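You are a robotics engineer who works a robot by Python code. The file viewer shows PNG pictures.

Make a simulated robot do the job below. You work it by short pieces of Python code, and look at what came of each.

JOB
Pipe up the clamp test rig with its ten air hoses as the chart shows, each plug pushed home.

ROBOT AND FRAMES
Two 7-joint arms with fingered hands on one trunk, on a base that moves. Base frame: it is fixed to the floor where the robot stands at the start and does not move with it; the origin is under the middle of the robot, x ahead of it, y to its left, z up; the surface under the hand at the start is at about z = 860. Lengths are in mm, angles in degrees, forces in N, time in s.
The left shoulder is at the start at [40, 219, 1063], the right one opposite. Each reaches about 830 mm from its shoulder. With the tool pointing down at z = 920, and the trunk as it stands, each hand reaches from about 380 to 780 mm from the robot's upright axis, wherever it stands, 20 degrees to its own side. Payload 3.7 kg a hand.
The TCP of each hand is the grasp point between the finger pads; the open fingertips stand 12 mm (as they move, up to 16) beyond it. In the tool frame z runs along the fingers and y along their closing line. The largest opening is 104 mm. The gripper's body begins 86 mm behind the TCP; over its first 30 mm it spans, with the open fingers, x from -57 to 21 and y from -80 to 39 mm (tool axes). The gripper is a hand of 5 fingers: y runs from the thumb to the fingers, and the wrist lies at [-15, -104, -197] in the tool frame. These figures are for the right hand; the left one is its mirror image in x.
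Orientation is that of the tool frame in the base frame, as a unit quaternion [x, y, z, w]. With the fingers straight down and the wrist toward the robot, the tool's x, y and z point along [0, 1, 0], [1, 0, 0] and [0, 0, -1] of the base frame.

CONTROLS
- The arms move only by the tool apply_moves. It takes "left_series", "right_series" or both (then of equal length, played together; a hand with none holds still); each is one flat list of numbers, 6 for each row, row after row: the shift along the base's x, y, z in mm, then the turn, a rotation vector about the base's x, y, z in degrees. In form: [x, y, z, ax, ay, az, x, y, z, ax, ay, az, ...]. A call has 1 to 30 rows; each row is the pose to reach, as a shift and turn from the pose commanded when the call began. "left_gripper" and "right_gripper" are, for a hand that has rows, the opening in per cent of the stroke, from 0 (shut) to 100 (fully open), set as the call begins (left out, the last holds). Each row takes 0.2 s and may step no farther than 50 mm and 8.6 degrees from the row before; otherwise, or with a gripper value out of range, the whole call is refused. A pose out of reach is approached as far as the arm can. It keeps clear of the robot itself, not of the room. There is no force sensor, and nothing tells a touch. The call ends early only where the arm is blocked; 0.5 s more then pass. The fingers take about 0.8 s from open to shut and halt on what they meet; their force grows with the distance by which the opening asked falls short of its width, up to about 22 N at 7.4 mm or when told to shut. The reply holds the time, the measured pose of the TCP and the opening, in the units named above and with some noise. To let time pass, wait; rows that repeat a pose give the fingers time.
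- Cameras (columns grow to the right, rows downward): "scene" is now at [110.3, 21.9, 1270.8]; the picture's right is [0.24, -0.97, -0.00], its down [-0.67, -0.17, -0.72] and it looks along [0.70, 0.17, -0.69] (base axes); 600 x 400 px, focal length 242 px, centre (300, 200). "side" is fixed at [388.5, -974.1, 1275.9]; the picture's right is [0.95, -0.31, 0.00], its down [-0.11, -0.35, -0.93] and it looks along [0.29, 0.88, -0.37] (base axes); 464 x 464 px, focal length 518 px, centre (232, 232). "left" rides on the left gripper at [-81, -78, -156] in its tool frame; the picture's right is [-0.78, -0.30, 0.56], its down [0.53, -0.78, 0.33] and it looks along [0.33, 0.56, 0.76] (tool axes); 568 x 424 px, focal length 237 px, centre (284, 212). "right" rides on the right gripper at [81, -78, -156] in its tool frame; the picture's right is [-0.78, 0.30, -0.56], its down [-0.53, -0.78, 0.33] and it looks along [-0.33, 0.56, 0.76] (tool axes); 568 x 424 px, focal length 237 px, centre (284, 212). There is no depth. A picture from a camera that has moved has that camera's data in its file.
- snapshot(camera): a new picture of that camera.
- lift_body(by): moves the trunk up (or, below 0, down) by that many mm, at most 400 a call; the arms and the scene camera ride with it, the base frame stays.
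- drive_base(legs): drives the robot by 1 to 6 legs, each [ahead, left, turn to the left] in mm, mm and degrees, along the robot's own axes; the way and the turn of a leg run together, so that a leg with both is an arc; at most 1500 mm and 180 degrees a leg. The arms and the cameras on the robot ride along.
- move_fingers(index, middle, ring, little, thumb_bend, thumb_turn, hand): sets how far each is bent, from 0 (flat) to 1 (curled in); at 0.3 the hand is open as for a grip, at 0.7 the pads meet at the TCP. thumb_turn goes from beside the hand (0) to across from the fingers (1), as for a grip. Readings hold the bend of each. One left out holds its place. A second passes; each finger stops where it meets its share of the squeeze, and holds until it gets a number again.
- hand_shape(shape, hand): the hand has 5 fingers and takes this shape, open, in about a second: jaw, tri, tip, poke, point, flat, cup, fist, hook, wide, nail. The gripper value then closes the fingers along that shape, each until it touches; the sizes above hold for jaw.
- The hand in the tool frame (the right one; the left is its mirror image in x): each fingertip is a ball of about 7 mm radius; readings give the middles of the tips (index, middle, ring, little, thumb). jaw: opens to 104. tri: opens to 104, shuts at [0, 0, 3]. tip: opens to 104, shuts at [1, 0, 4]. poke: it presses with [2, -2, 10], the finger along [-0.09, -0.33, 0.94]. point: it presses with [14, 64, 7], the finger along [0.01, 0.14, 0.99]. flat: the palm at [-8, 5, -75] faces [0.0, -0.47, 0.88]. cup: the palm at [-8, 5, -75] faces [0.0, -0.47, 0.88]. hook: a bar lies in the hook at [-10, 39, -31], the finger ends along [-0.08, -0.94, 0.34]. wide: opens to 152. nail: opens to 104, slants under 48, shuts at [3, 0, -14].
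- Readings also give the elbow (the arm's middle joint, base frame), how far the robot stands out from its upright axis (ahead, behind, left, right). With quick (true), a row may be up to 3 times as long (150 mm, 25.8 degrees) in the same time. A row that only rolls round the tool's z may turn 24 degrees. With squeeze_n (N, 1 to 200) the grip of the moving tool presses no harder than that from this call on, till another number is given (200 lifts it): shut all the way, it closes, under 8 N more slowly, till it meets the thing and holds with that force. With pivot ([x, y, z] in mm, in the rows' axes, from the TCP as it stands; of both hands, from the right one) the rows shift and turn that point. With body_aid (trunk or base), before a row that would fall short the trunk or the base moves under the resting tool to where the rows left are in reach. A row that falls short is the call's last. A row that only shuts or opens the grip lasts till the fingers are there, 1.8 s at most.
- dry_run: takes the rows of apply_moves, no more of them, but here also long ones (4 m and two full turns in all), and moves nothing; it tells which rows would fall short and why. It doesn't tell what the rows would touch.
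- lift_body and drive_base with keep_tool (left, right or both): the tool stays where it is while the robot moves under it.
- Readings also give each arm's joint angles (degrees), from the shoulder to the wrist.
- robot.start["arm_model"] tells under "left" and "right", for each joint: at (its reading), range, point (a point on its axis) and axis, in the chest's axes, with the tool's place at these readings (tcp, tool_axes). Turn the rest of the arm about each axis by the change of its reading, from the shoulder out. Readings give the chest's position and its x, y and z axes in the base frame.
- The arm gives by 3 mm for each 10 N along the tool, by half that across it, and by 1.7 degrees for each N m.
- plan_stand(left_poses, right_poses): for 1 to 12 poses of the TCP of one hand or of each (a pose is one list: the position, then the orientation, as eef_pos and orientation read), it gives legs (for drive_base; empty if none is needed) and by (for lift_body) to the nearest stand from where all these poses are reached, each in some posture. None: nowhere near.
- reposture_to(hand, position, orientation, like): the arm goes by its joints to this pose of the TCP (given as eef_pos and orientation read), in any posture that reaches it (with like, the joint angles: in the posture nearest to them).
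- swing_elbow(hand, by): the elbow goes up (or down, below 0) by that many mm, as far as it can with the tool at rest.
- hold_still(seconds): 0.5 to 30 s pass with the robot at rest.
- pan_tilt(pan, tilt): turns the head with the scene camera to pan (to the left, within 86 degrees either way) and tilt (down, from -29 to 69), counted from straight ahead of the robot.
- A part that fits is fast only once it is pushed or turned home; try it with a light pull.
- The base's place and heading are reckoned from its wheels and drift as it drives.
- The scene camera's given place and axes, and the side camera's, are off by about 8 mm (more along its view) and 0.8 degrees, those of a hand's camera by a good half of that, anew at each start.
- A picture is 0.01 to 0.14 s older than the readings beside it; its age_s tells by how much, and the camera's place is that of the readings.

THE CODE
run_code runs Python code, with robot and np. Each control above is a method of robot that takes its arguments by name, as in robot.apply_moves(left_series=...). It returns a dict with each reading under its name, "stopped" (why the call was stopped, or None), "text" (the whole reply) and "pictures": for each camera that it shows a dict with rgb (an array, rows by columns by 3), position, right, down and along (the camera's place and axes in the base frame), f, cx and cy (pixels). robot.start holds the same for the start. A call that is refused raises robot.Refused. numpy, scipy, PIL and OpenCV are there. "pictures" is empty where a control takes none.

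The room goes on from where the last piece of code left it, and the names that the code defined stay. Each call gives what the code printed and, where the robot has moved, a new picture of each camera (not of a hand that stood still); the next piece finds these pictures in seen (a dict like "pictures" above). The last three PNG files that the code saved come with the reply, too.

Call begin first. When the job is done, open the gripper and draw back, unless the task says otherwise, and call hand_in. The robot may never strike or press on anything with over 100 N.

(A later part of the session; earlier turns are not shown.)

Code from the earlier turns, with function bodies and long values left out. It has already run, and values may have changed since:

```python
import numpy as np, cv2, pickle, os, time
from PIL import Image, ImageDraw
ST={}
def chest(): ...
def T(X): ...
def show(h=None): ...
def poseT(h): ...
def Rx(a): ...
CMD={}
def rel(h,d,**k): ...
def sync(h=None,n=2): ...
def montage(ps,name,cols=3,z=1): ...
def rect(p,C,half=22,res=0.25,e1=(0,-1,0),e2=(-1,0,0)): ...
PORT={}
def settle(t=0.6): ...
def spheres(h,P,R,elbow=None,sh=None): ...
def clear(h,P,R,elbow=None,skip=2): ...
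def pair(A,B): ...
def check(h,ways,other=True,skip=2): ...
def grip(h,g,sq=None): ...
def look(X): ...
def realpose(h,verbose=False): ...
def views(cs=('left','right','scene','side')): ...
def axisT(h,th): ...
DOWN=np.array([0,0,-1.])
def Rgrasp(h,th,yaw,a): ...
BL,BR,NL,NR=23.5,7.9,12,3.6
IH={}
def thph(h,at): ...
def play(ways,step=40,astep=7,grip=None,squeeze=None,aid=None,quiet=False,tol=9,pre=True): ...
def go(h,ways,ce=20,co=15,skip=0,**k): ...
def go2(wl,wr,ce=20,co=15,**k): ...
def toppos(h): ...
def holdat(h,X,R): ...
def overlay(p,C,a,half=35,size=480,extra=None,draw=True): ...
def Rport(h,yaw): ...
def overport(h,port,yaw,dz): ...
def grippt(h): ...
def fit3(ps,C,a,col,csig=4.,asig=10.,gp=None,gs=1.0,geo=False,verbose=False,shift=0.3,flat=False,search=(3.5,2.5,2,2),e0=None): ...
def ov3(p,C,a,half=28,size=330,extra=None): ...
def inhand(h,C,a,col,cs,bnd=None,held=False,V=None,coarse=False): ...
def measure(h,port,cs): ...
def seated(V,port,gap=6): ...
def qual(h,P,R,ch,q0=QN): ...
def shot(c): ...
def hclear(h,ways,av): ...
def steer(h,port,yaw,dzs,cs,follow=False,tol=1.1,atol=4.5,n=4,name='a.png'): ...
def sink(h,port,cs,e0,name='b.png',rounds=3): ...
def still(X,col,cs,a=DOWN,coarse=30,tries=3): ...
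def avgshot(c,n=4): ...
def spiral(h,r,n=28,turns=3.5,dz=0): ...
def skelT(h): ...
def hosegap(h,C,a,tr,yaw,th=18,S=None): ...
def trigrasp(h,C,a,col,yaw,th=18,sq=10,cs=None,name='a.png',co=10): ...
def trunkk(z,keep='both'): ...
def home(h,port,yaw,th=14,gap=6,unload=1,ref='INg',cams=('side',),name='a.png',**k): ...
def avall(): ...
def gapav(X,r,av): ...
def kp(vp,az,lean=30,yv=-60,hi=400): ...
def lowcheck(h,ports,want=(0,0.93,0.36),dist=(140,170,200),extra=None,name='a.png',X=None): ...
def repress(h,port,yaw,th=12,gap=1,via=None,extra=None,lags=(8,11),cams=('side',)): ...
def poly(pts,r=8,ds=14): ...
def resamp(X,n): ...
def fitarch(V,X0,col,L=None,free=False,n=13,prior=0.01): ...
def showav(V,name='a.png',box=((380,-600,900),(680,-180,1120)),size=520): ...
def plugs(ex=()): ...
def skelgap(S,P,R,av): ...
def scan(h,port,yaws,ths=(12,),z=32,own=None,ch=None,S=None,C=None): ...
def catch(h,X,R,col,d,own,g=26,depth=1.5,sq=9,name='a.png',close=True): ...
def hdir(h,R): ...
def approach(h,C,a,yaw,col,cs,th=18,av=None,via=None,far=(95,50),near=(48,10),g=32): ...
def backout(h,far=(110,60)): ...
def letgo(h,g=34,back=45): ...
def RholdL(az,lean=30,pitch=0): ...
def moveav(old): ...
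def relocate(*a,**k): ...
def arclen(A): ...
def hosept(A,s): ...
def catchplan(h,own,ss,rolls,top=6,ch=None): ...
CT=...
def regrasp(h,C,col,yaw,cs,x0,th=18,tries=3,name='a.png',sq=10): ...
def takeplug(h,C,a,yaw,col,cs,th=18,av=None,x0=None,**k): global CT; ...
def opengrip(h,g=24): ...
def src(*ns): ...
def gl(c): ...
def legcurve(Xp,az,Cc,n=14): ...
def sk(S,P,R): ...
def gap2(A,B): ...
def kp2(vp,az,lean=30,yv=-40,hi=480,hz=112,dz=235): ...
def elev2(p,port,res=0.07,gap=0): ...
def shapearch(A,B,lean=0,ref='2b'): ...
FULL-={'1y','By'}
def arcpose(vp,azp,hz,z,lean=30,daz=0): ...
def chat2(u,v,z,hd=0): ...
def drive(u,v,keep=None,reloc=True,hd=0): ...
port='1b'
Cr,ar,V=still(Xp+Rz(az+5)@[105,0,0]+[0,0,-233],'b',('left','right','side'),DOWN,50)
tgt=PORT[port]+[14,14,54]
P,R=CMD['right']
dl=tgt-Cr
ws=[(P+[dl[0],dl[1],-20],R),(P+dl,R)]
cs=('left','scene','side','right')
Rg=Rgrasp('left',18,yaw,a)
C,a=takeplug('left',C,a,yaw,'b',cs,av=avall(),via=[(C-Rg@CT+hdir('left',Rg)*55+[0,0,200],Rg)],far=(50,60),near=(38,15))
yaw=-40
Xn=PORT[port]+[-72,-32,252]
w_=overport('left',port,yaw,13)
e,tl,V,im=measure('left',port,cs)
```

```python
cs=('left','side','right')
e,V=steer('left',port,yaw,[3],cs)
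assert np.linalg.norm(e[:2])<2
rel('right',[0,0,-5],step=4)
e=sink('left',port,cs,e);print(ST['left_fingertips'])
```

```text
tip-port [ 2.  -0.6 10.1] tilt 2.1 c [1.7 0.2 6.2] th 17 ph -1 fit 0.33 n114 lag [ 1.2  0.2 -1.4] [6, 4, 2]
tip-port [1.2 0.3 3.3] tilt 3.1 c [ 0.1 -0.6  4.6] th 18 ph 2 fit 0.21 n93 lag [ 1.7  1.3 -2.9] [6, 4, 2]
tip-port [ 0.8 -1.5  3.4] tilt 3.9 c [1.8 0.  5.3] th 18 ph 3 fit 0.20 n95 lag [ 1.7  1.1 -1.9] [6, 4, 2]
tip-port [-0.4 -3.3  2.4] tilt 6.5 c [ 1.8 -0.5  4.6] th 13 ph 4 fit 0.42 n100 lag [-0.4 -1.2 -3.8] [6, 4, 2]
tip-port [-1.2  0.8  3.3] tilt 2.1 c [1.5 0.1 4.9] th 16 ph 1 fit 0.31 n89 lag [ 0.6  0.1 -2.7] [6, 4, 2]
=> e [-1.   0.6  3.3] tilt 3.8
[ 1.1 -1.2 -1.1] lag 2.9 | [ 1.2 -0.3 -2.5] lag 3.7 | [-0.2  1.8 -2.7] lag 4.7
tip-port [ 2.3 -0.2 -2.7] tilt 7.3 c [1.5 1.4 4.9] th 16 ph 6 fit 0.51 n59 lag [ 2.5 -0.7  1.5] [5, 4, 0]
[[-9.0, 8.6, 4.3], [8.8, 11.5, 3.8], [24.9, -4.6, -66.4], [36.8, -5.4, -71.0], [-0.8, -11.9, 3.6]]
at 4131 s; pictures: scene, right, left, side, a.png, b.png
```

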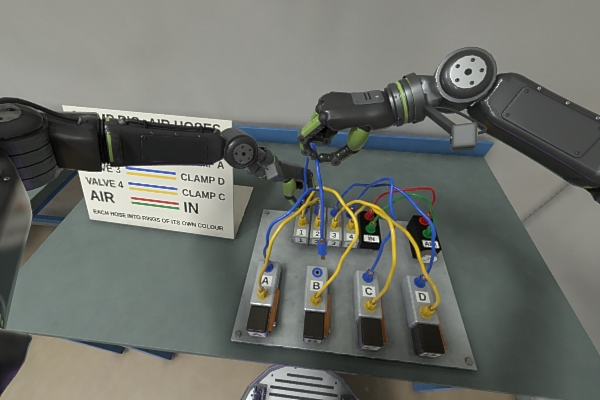

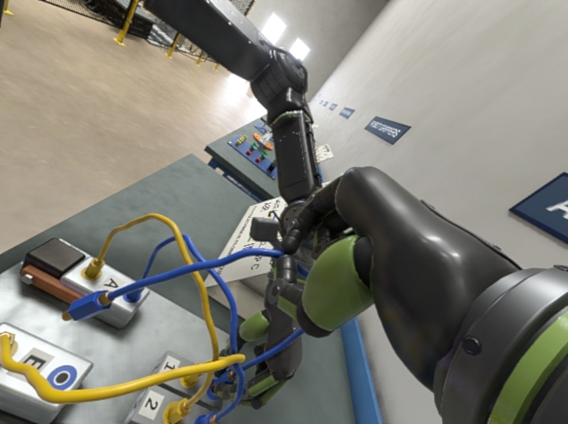

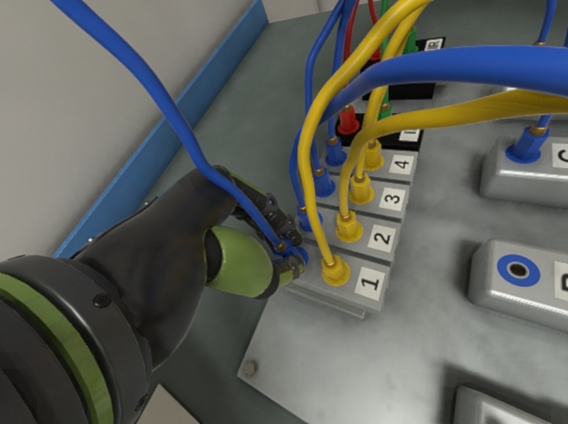

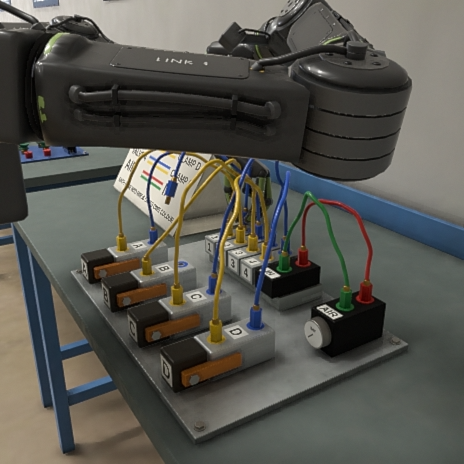

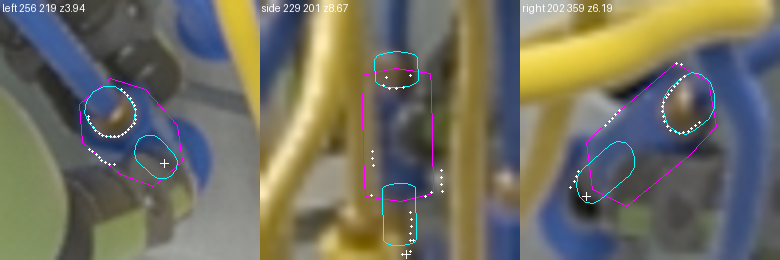

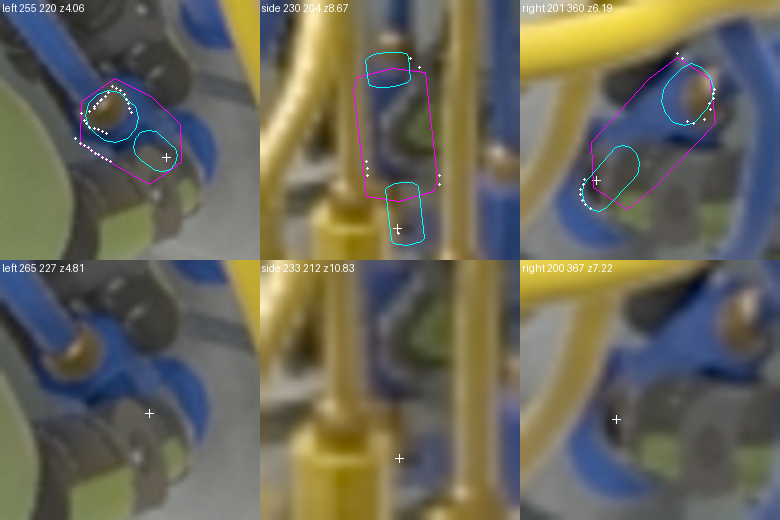

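```python
rel('left',[0,0,16],step=5);settle(0.8)
def multifit(h,col,cs,c0=(1,0,3),ths=(0,9,18,27),phs=(-10,0,10),avg=True):
    V=views(cs);P_,R_=V[h]['real'];best=[]
    if avg:
        for c_ in cs:
            q=avgshot(c_,3);V[c_]['rgb']=q['rgb']
    for th_ in ths:
      for ph_ in phs:
        for dz_ in(-3,1):
          at=Rx(-ph_)@axisT(h,th_);C1,a1=fit3(list(V.values()),P_+R_@(np.array(c0)+at*dz_),R_@at,col);best.append((LAST['cost']-LAST['ne']/250,LAST['cost'],LAST['ne'],C1,a1,dict(LAST)))
    best.sort(key=lambda b:b[0])
    for b_ in best[:4]: print(round(b_[1],2),b_[2],R_.T@(b_[3]-P_),np.round(thph(h,R_.T@b_[4])),'tip',b_[3]+b_[4]*(BL/2+NL)-PORT[port])
    C,a=best[0][3:5];LAST.update(best[0][5]);montage([ov3(p,C,a,30,300,[PORT[port]]) for p in V.values()]+[overlay(p,C,None,30,300,[PORT[port]]) for p in V.values()],'a.png',len(cs))
    return C,a,V
C,a,V=multifit('left','b',cs);print(ST['left_fingertips'])
```

```text
0.29 106 [ 1.5 -1.4 -0.6] [15. -1.] tip [-0.9  4.  13.1]
0.29 103 [ 1.9 -0.9  0. ] [15. -1.] tip [-0.3  3.6 12.5]
0.28 101 [ 1.8 -1.9  0.1] [15. -5.] tip [-2.6  5.4 12.5]
0.31 102 [ 2.  -1.  -0.1] [15. -1.] tip [-0.3  4.  12.5]
[[-8.8, 8.1, 2.4], [9.6, 12.1, 4.9], [24.9, -4.6, -66.4], [36.8, -5.4, -71.0], [-0.1, -12.5, 2.0]]
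at 4133 s; pictures: scene, left, side, a.png
```

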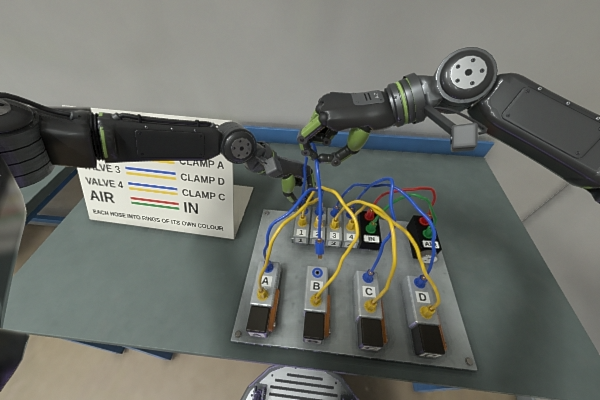

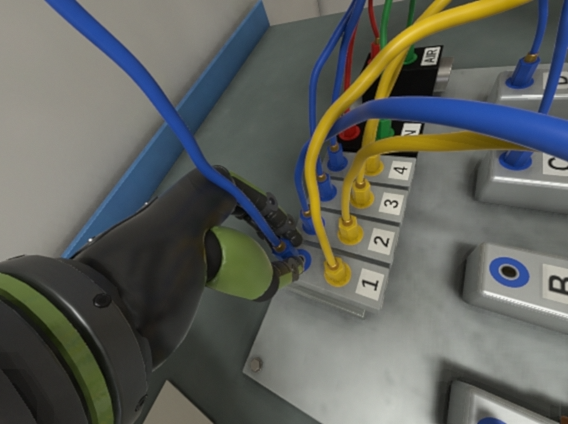

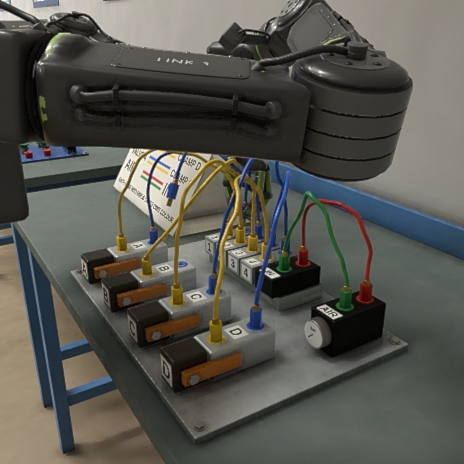

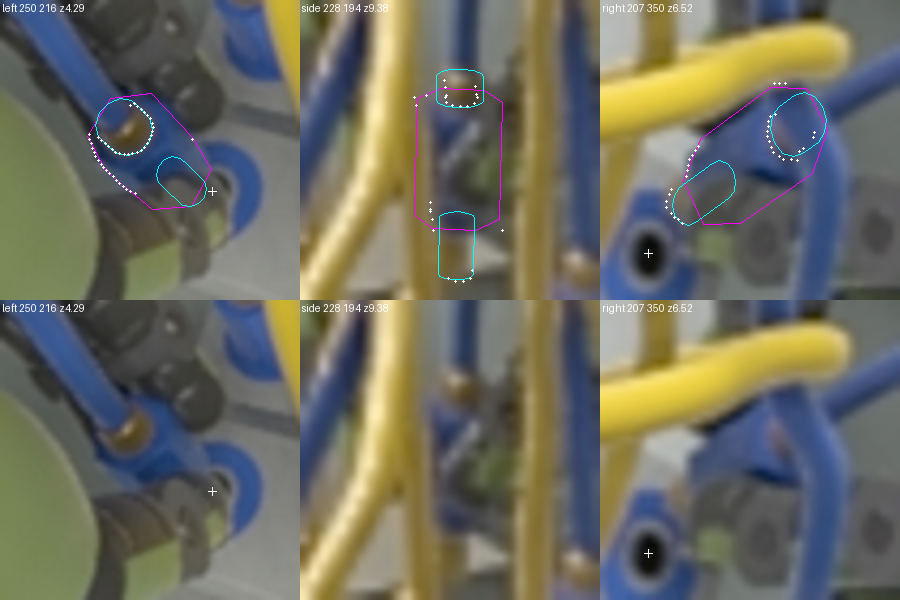

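```python
P_,R_=V['left']['real'];IH['left']=(R_.T@(C-P_),R_.T@a);yaw=-38
Rl=Rport('left',yaw);Ct=PORT[port]+[13,15,55]
go2([(Ct-Rl@IH['left'][0],Rl)],[holdat('right',Ct-[95,46,-236],CMD['right'][1])],ce=5,co=8,step=8,astep=4);settle(1)
cs4=('left','scene','side','right')
C,a=regrasp('left',Ct,'b',yaw,cs4,0.3,th=18,name='a.png');print(ST['left_fingertips'],IH['left'],C-PORT[port])
```

```text
plug [ 628.  -191.8  980.5] axis [-0.0, -0.02, -1.0] fit 0.43 n118/179 ['left', 'scene', 'side', 'right']
left c [-1.9  0.3  5.8] th 13.7 ph -1.0 open 34.0 tips y [ 23.8  24.1 -25.1] rings [5, 7, 4, 2] fit 0.77 n109 sd [1.5 1.8]
left c [-0.6 -1.7  5.1] th 11.6 ph -2.1 open 34.0 tips y [ 23.8  24.1 -25.1] rings [5, 7, 4, 2] fit 0.60 n104 sd [1.3 1.5]
left c [-0.5 -0.2  4.7] th 11.2 ph -2.4 open 34.0 tips y [ 23.8  24.1 -25.1] rings [7, 7, 4, 2] fit 0.57 n107 sd [1.3 1.5]
left c [-1.5  0.2  8.6] th 13.6 ph -5.7 open 0.1 tips y [ 3.9  1.7 -3.4] rings [8, 7, 4, 2] fit 0.62 n56 sd [2.1 2.7]
[[-9.8, 3.9, 3.7], [9.6, 1.7, 3.8], [25.3, -5.6, -63.7], [36.4, -6.7, -69.3], [-1.0, -3.4, 3.3]] (array([-1.5,  0.2,  8.6]), array([ 0.2, -0.1,  1. ])) [ 4.7  1.4 61.9]
at 4148 s; pictures: scene, right, left, side, a.png
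```

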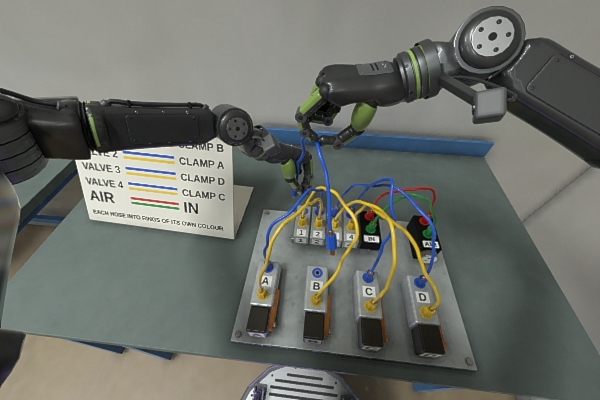

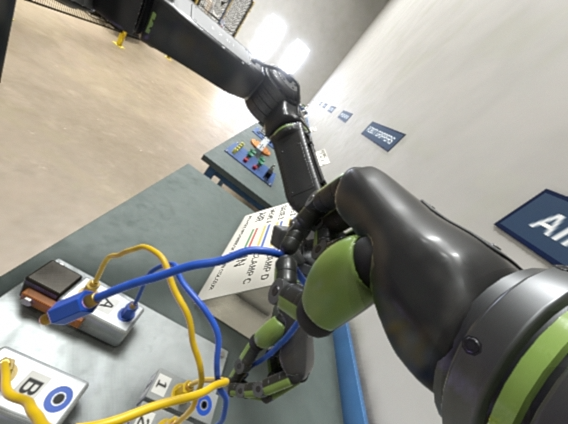

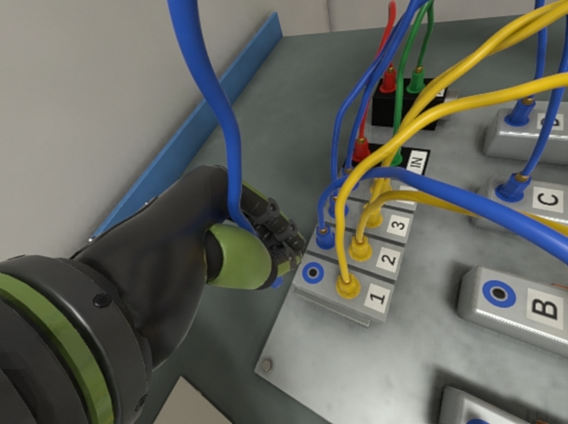

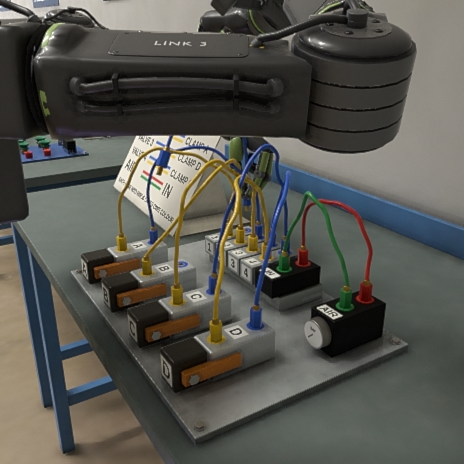

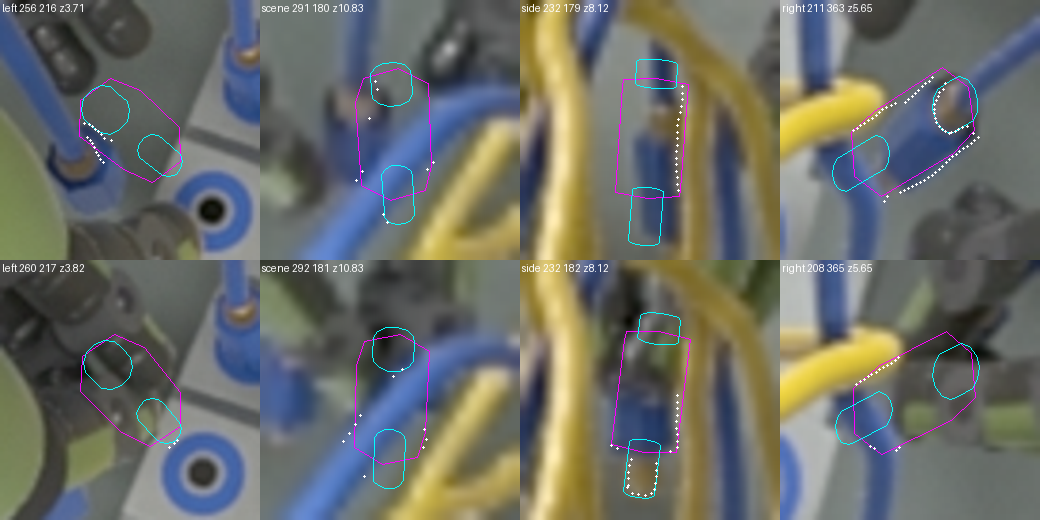

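```python
grip('left',34);settle(2.5);V=views(cs4);t_=np.array(ST['right_fingertips']);print('holder gap',t_[0,1]-t_[4,1])
montage([overlay(p,Ct,None,45,300,[Ct]) for p in V.values()],'a.png',4)
```

```text
holder gap 14.4
at 4154 s; pictures: scene, left, side, a.png
```

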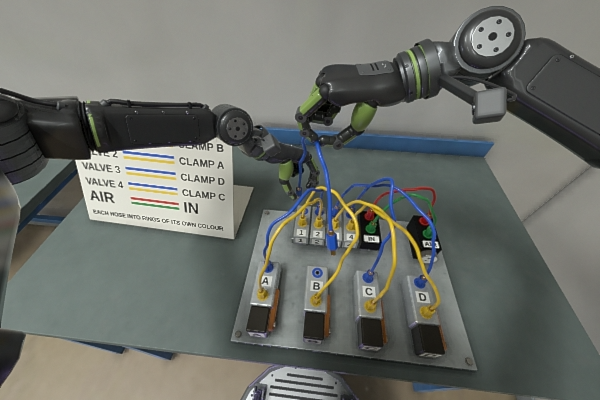

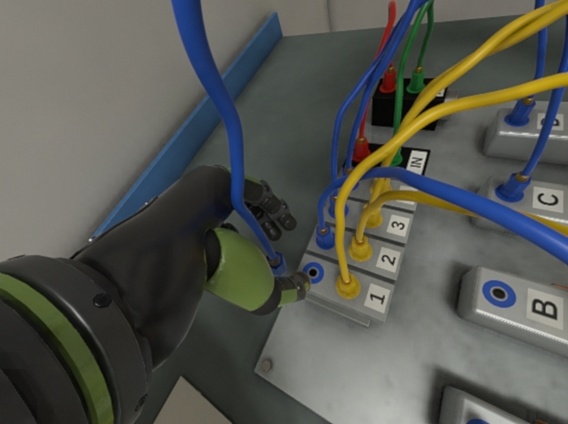

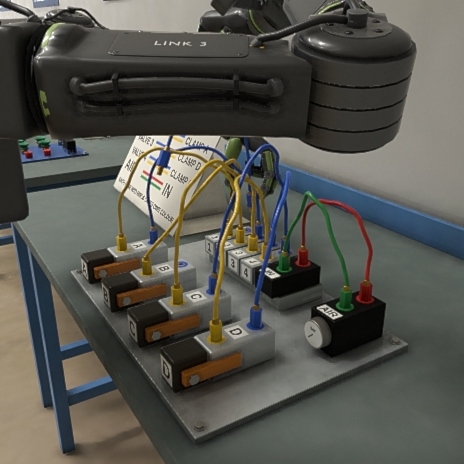

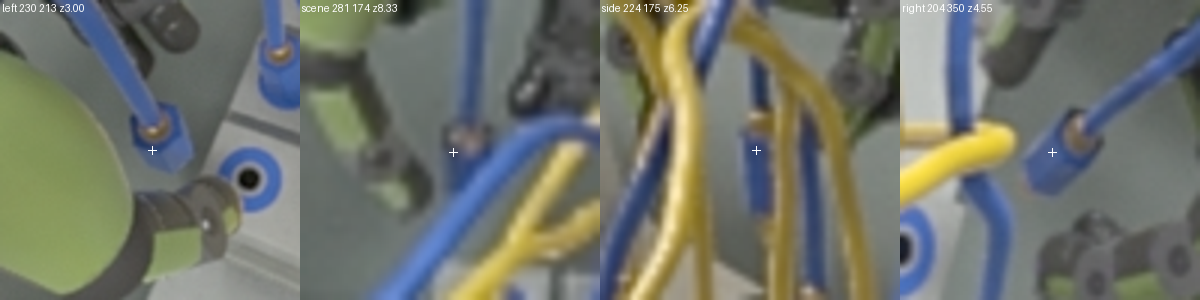

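```python
C,a=fit3(list(V.values()),Ct+[1,-3,-3],DOWN,'b');print(C-PORT[port],a,LAST['cost'],LAST['ne'],LAST['miss']);assert LAST['ne']>150
montage([ov3(p,C,a,35,220) for p in V.values()],'a.png',4)
CT0=CT.copy();CT=np.array([0.0,0.3,6.0])
try: C,a=trigrasp('left',C,a,'b',yaw,th=18,cs=cs4,name='b.png')
finally: CT=CT0
print(ST['left_fingertips'],IH['left'])
```

```text
[14.1 10.1 52. ] [ 0.1  0.  -1. ] 0.38308307028214766 175 117
left c [4.1 0.4 5.7] th 19.8 ph 0.3 open 36.0 tips y [ 25.   24.7 -26.3] rings [7, 8, 4, 2] fit 0.39 n194 sd [0.6 0.5]
left c [-0.6 -1.7  6.4] th 19.4 ph -0.9 open 36.0 tips y [ 25.   24.7 -26.3] rings [6, 8, 4, 3] fit 0.25 n197 sd [0.5 0.4]
left c [ 1.5 -3.8  6.1] th 13.2 ph -2.1 open 8.0 tips y [  6.1  10.2 -13.8] rings [6, 8, 4, 2] fit 0.28 n125 sd [0.7 0.6]
[[-8.1, 6.1, 3.4], [8.4, 10.2, 4.7], [24.8, -7.2, -60.9], [36.0, -7.7, -66.7], [0.3, -13.8, 2.6]] (array([ 1.5, -3.8,  6.1]), array([ 0.2, -0. ,  1. ]))
at 4164 s; pictures: scene, left, side, a.png, b.png
```

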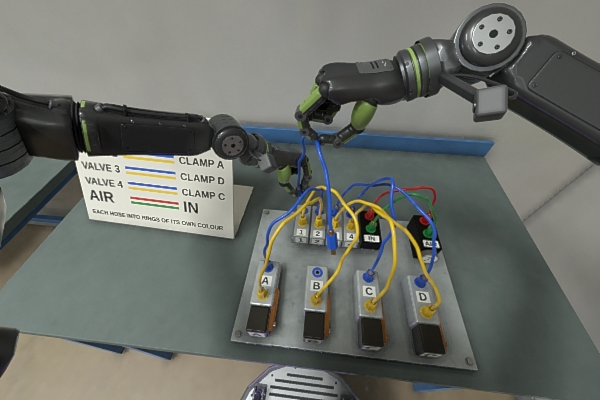

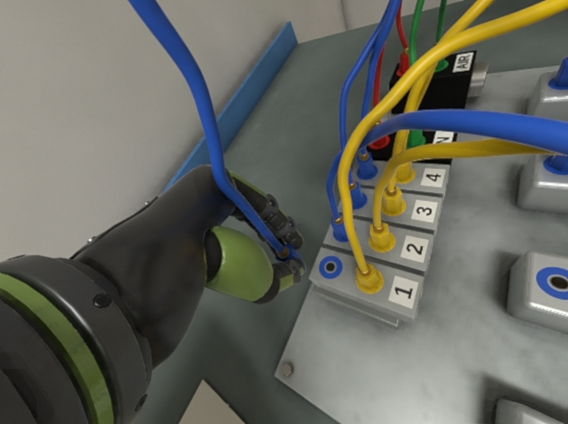

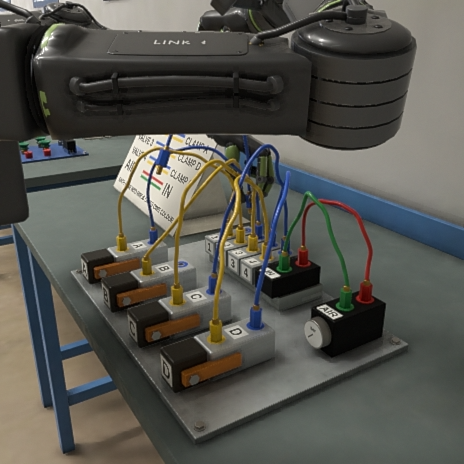

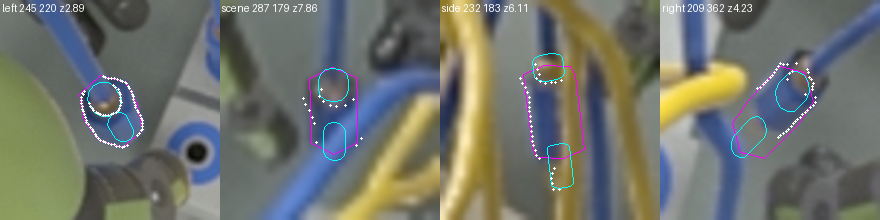

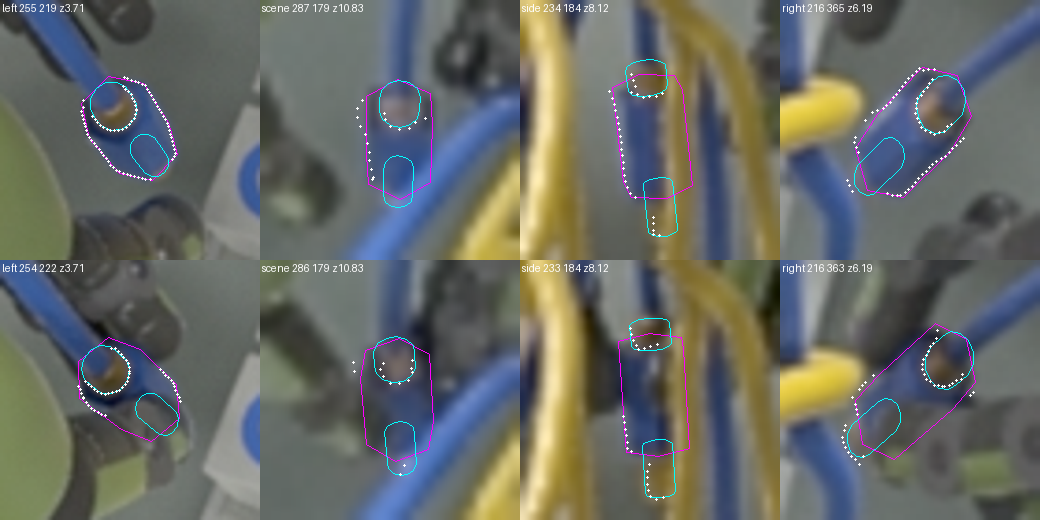

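```python
def holeoff(p,port,half=9):
    X=PORT[port];im,G=rect(p,X,(half,half),0.25);g=cv2.GaussianBlur(im.astype(np.float32).max(2),(0,0),2.0)
    n=g.shape[0];yy,xx=np.mgrid[:n,:n];m=np.hypot(yy-n/2+.5,xx-n/2+.5)*0.25<6.5;lo=g[m].min();hi=np.percentile(g[m],80)
    w=np.clip((lo+hi)/2-g,0,None)*m;Y=(G*w[...,None]).sum((0,1))/w.sum();return Y-X,(lo,hi),Image.fromarray(im).resize((216,216))
V={c_:avgshot(c_) for c_ in cs4};ims=[]
for c_,p in V.items():
    o_,lv,im=holeoff(p,port);print(c_,p['nring'],o_,np.round(lv));ims.append(im)
montage(ims+[overlay(p,PORT[port],None,16,216,[PORT[port]]) for p in V.values()],'a.png',4)
H_=[]
for k_ in range(3):
    C,a,V_=inhand('left',C,a,'b',cs4,held=True);H_.append(np.r_[IH['left']])
print(np.mean(H_,0))
```

```text
left 6 [ 0.1 -0.  -0. ] [ 26. 123.]
scene 8 [ 0.3 -4.4 -0. ] [ 80. 175.]
side 4 [ 1.2  0.4 -0. ] [ 67. 124.]
right 2 [-0.3  0.   0. ] [ 10. 139.]
left c [ 1.7 -3.9  6.1] th 13.2 ph -2.7 open 8.0 tips y [  6.1  10.2 -13.8] rings [6, 8, 4, 2] fit 0.30 n121 sd [0.7 0.6]
left c [ 1.6 -3.9  6. ] th 13.2 ph -2.5 open 8.0 tips y [  6.1  10.2 -13.8] rings [6, 8, 4, 2] fit 0.28 n119 sd [0.7 0.6]
left c [ 1.7 -3.9  6.1] th 13.2 ph -2.7 open 8.0 tips y [  6.1  10.2 -13.8] rings [6, 8, 4, 2] fit 0.31 n121 sd [0.7 0.6]
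[ 1.6 -3.9  6.1  0.2 -0.   1. ]
at 4164 s; pictures: a.png
```

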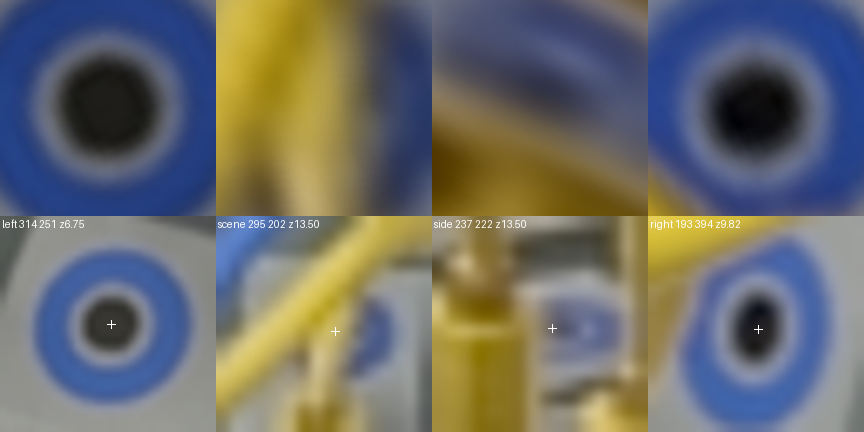

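```python
IH0=(IH['left'][0].copy(),IH['left'][1].copy());yaw=-40
Xn=PORT[port]+[-72,-32,250]
w_=overport('left',port,yaw,17)
go2([w_],[holdat('right',Xn+[0,0,16],CMD['right'][1])],ce=5,co=8,step=10,astep=4);settle(0.8)
go('right',[holdat('right',Xn,CMD['right'][1])],step=10,co=8);settle(1.0)
FR=avgshot('right');o_,lv,im=holeoff(FR,port);print(FR['nring'],o_,lv)
def frozen(F,n=3):
    ps=[shot(F['cam']) for _ in range(n)];q=dict(F);q['rgb']=np.mean([p['rgb'] for p in ps],0).round().astype(np.uint8);q['occ']=ps[0]['occ'];return q
def meas2(h,port,F,name='a.png',upd_=True):
    V=views((h,));V[F['cam']]=frozen(F);P,R=V[h]['real'];C0,a0=P+R@IH0[0],R@IH0[1]
    C,a=fit3(list(V.values()),C0,a0,port[-1],gp=P+R@grippt(h),gs=2.0,csig=2,asig=3.,search=(3,2,2))
    e0=C0+a0*(BL/2+NL)-PORT[port];e=C+a*(BL/2+NL)-PORT[port]
    print('prior',e0,'fit',e,'axis',np.round(np.degrees(a[:2]),1),'c',R.T@(C-P),'th %.0f ph %.0f'%thph(h,R.T@a),'n',LAST['ne'],'%.2f'%LAST['cost'],V[h]['nring'])
    if name: montage([ov3(p,C,a,26,330,[PORT[port]]) for p in V.values()]+[overlay(p,C,None,26,330,[PORT[port]]) for p in V.values()],name,2)
    return e0,e,V
e0,e,V=meas2('left',port,FR)
```

```text
1 [ 0.1 -0.5 -0. ] (np.float32(19.236485), np.float32(125.46721))
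prior [-1.2 -0.1 16.8] fit [ 1.4  1.5 17.1] axis [0.3 2. ] c [ 3.6 -2.5  5.4] th 15 ph -4 n 69 0.19 5
at 4168 s; pictures: scene, right, left, side, a.png
```

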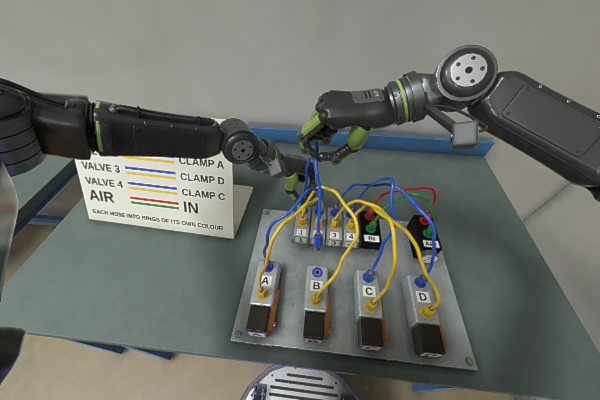

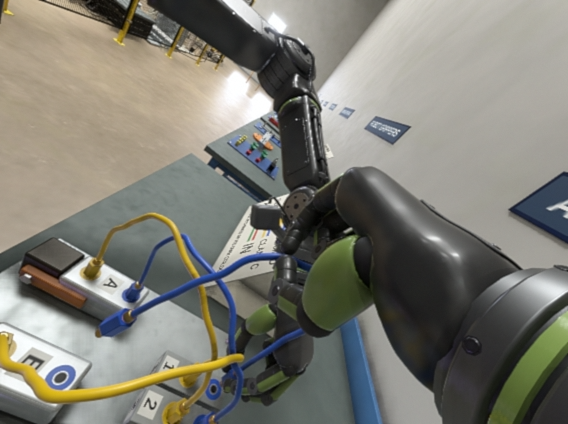

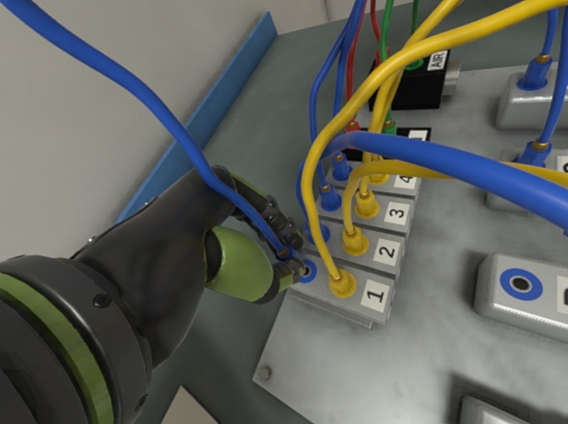

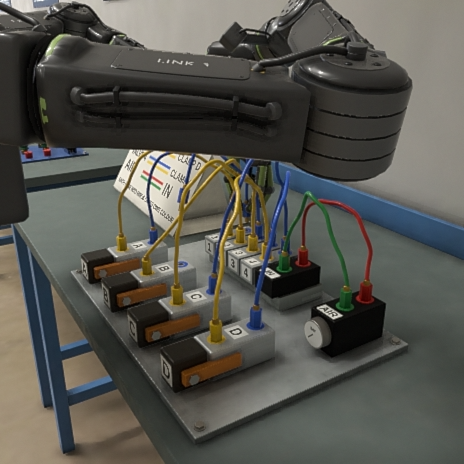

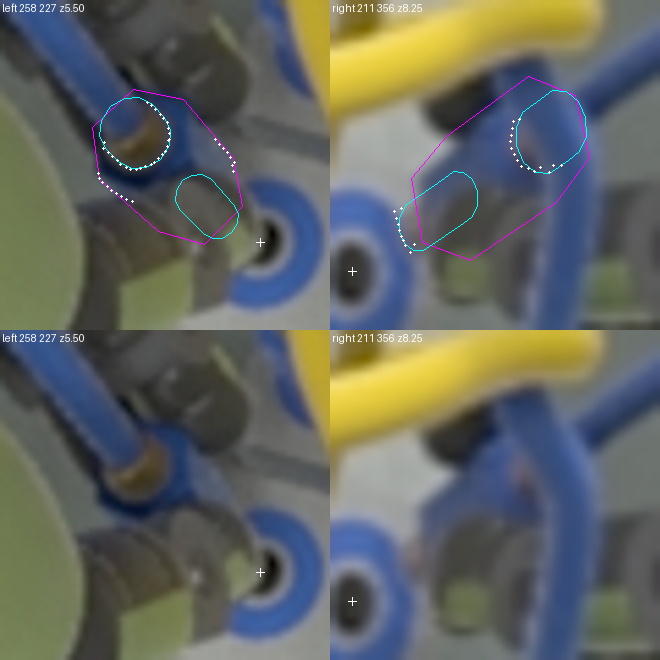

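```python
def stepto(h,e,dz,k=1.0):
    play({h:[(CMD[h][0]-np.r_[e[:2]*k,e[2]-dz],CMD[h][1])]},step=4,pre=False);settle(0.7)
P_,R_=V['left']['real'];IH0=(np.array([3.0,-2.9,5.6]),Rx(3.5)@axisT('left',14.5));print(thph('left',IH0[1]))
stepto('left',np.array([0.9,1.1,17.0]),7)
e0,e,V=meas2('left',port,FR,name='b.png')
stepto('left',(e0+2*e)/3,3.5,0.7)
e0,e,V=meas2('left',port,FR)
```

```text
(np.float64(14.525950727639914), np.float64(-3.3883844438896995))
prior [-0.8 -1.1  7.2] fit [ 1.3 -0.3  7.3] axis [1.4 1.2] c [ 4.6 -2.2  5.2] th 15 ph -2 n 71 0.18 6
prior [-0.3 -0.7  2.8] fit [-1.6  0.1  2.9] axis [-1.6  1.7] c [ 3.1 -3.6  5.5] th 14 ph -5 n 64 0.16 6
at 4171 s; pictures: scene, left, side, b.png, a.png
```

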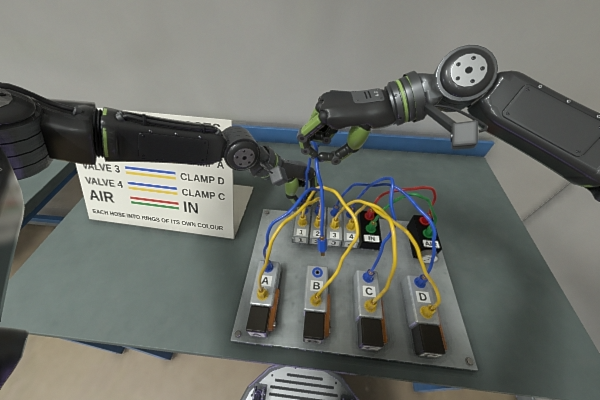

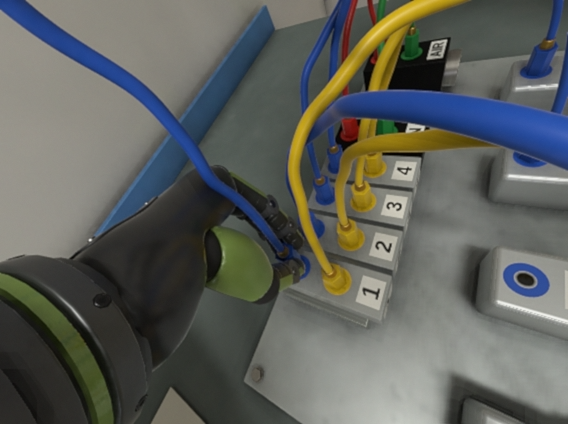

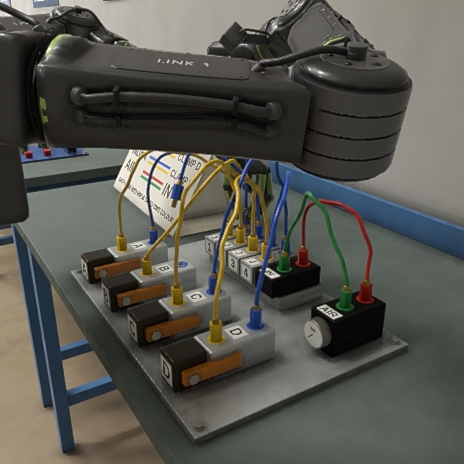

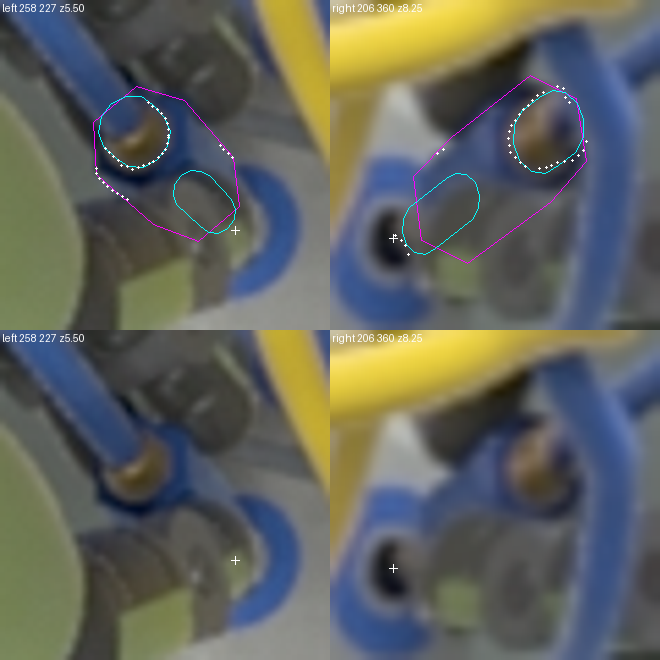

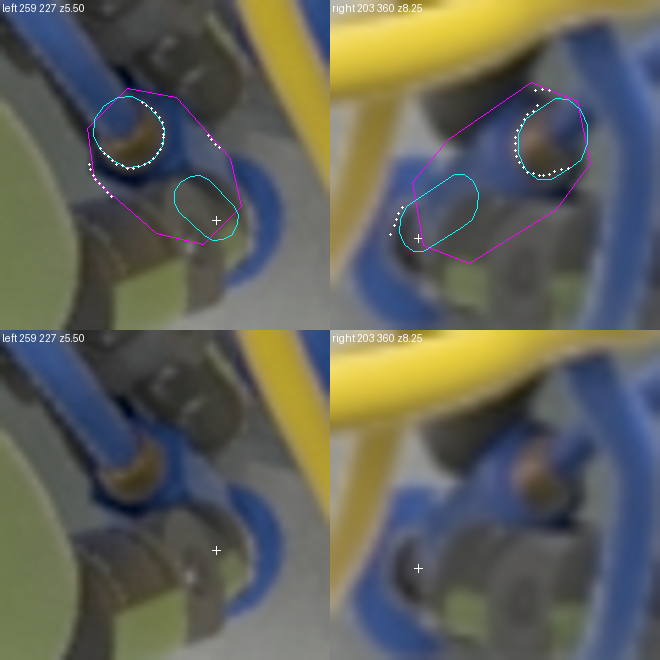

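```python
src('wiggle')
def ease(h,e,depth=5,rad=1.3,n=24):
    P,R=CMD[h];c=P-np.r_[e[:2]*0.8,0];ws=[]
    for i in range(1,n+1):
        t=i/n;r=rad*np.sin(np.pi*min(1,t*1.1))**0.5;ws.append((c+[r*np.cos(i*np.pi/4),r*np.sin(i*np.pi/4),-(e[2]-1.5)*min(1,i/2)-(1.5+depth)*t],R))
    play({h:ws},step=5,pre=False,tol=15);settle(0.6)
Pa=realpose('left')[0];e_=np.array([-0.9,-0.3,2.9]);rel('right',[0,0,-4],step=4)
ease('left',e_,5.5);Pb=realpose('left')[0];print('tip by hand',e_+Pb-Pa,'lag',poseT('left')[0]-CMD['left'][0])
FR=avgshot('right');e0,e,V=meas2('left',port,FR);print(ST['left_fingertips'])
```

```text
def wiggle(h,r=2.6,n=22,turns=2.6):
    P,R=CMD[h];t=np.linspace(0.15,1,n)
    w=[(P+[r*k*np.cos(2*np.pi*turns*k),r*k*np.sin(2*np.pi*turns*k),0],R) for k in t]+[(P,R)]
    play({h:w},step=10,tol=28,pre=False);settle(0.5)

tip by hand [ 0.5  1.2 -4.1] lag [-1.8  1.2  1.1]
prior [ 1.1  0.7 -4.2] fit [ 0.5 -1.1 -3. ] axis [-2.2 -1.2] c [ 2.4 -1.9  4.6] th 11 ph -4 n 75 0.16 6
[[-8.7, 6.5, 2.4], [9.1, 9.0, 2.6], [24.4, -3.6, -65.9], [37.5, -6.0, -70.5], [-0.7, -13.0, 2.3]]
at 4178 s; pictures: scene, right, left, side, a.png
```

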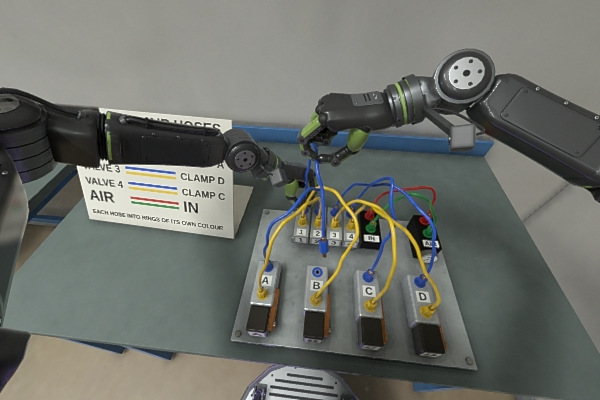

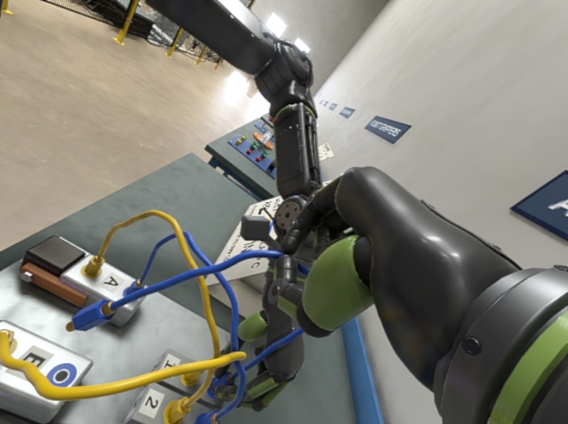

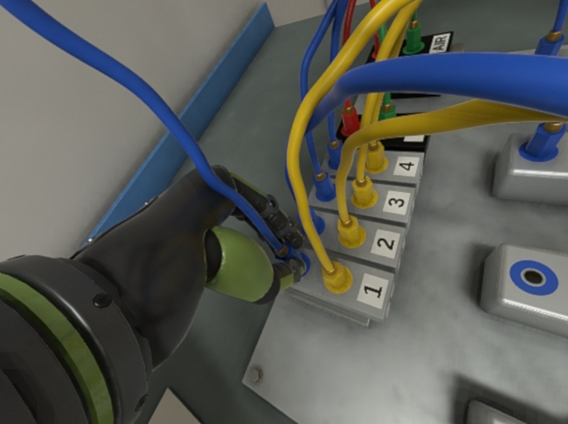

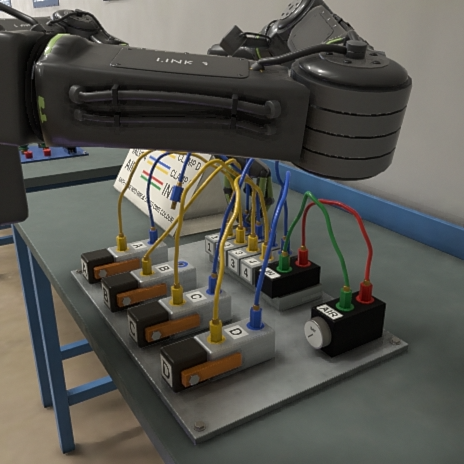

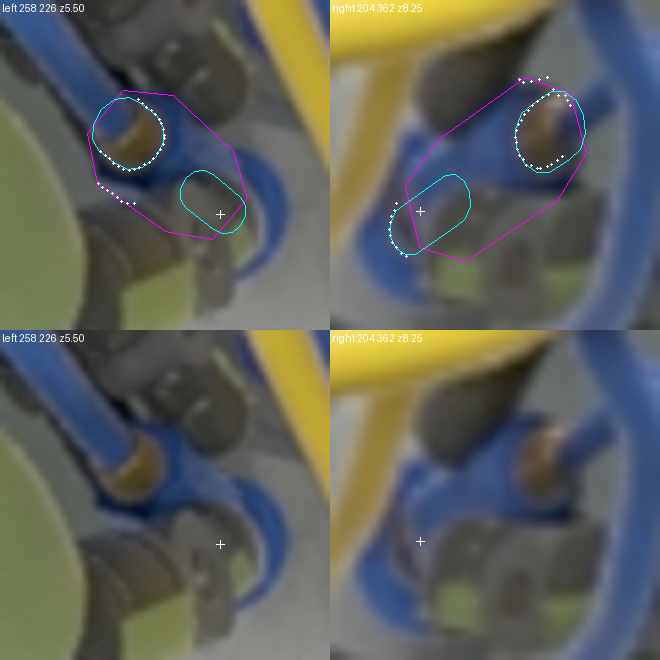

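```python
ease('left',np.array([0.5,0,1.5]),2.2,rad=1.8,n=16);Pb=realpose('left')[0];print('tip by hand',e_+Pb-Pa,'lag',poseT('left')[0]-CMD['left'][0])
e0,e,V=meas2('left',port,FR);print(ST['left_fingertips'])
```

```text
tip by hand [ 1.3  1.1 -7.5] lag [ 0.5 -0.4  2. ]
prior [ 1.9  0.6 -7.6] fit [ 2.3 -0.  -5.8] axis [1.1 0.9] c [ 2.3 -2.4  4. ] th 15 ph -3 n 68 0.21 5
[[-8.7, 6.5, 2.4], [9.1, 9.0, 2.6], [24.4, -3.6, -65.9], [37.5, -6.0, -70.5], [0.2, -12.9, 2.3]]
at 4182 s; pictures: scene, side, a.png
```

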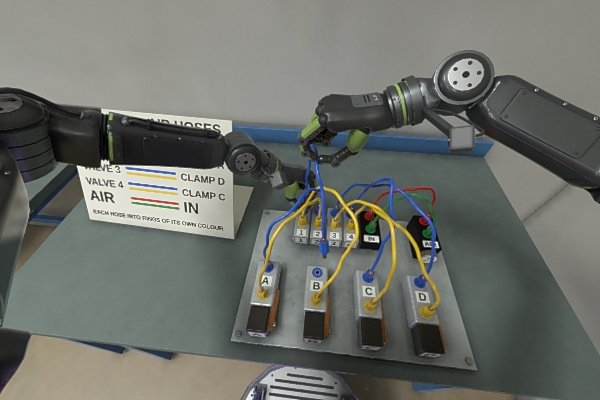

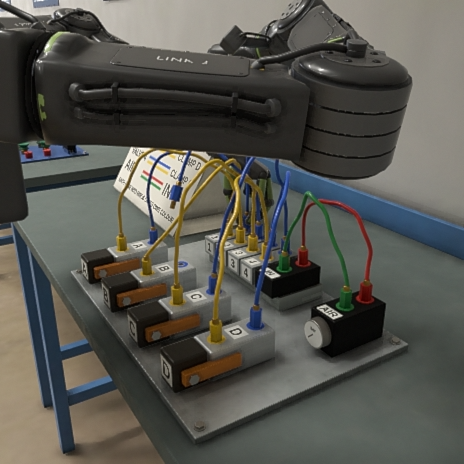

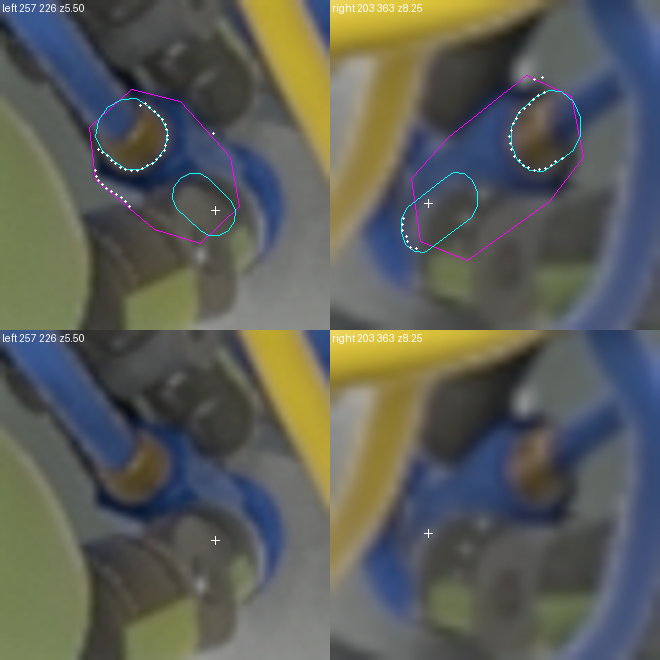

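```python
go('right',[holdat('right',PORT[port]+[-88,-40,246],CMD['right'][1])],step=6,co=8);settle(0.5)
home('left',port,yaw,th=14,gap=6,cams=('right','left'),cam_=None,lags=(7,9,11),zstop=29)
```

```text
c[0.9 0.1] z38.3 | p lag5 z34.2 r11.4 c[ 0.4 -2.2] | w lag2 z30.3 r10.9 c[ 1.9 -0.4] | p lag5 z26.5 r10.1 c[2.9 0.1]
at 4209 s; pictures: scene, right, left, side, a.png
```

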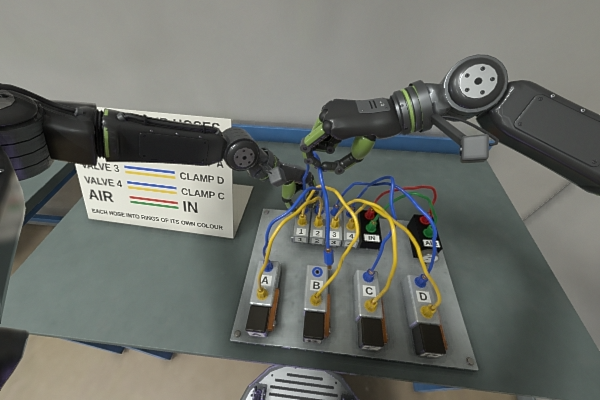

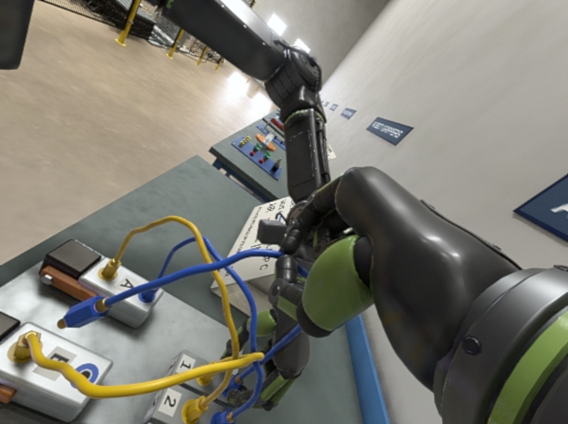

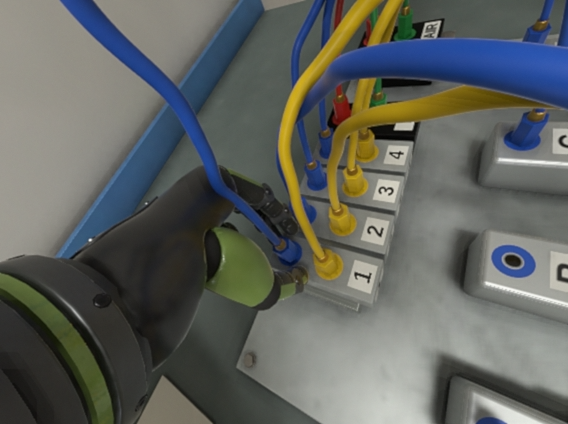

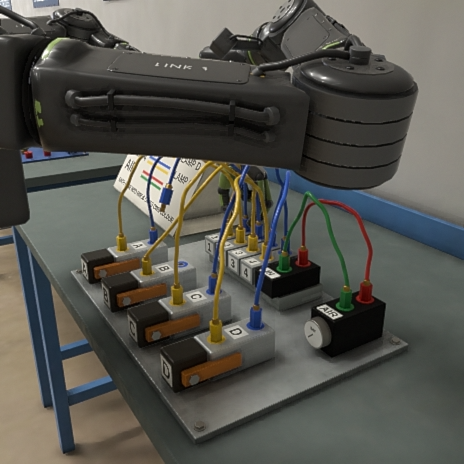

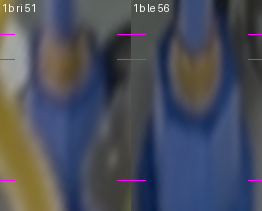

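```python
P,R=CMD['left'];dd=hdir('left',R);ws=[(P+dd*30+[0,0,6],R),(P+dd*55+[0,0,50],R)];check('left',ws);go('left',ws,ce=8,skip=2,co=8,step=15);FULL.add('1b')
Xp=toppos('right');own=np.c_[legcurve(Xp,25,PORT['1b']+[0,0,29],20),np.full(20,6.)]
p=lowcheck('left',['1b','1y'],want=(-0.5,0.83,0.26),dist=(140,170,200),extra=own)
montage([elev2(p,k_) for k_ in('1b','1y')],'a.png',3);print(p['nring'])
for k_ in('1b',): seated({'left':p},k_,0.5)
```

```text
left ikerr 0.0 env (37.7, 'chart', 16) other (39.7, (17, 0)) q [  96.    37.7 -109.8   86.6  114.5  -38.    -6.4] elb [ 379.6  129.8 1253.9]
view left (30, -15, -45, (0.75, 0.1), 140) off 32 P [ 711.  -139.1  973.2] {'env': np.float64(27.0), 'oth': np.float64(55.0), 'mg': np.float64(46.0), 'el': array([ 292.,  142., 1062.])}
hose clearance 20.7
0
1b gap -1.8 lean [-0.8  1.5] fit 0.20 n82 sd 0.52
at 4216 s; pictures: scene, left, side, a.png
```

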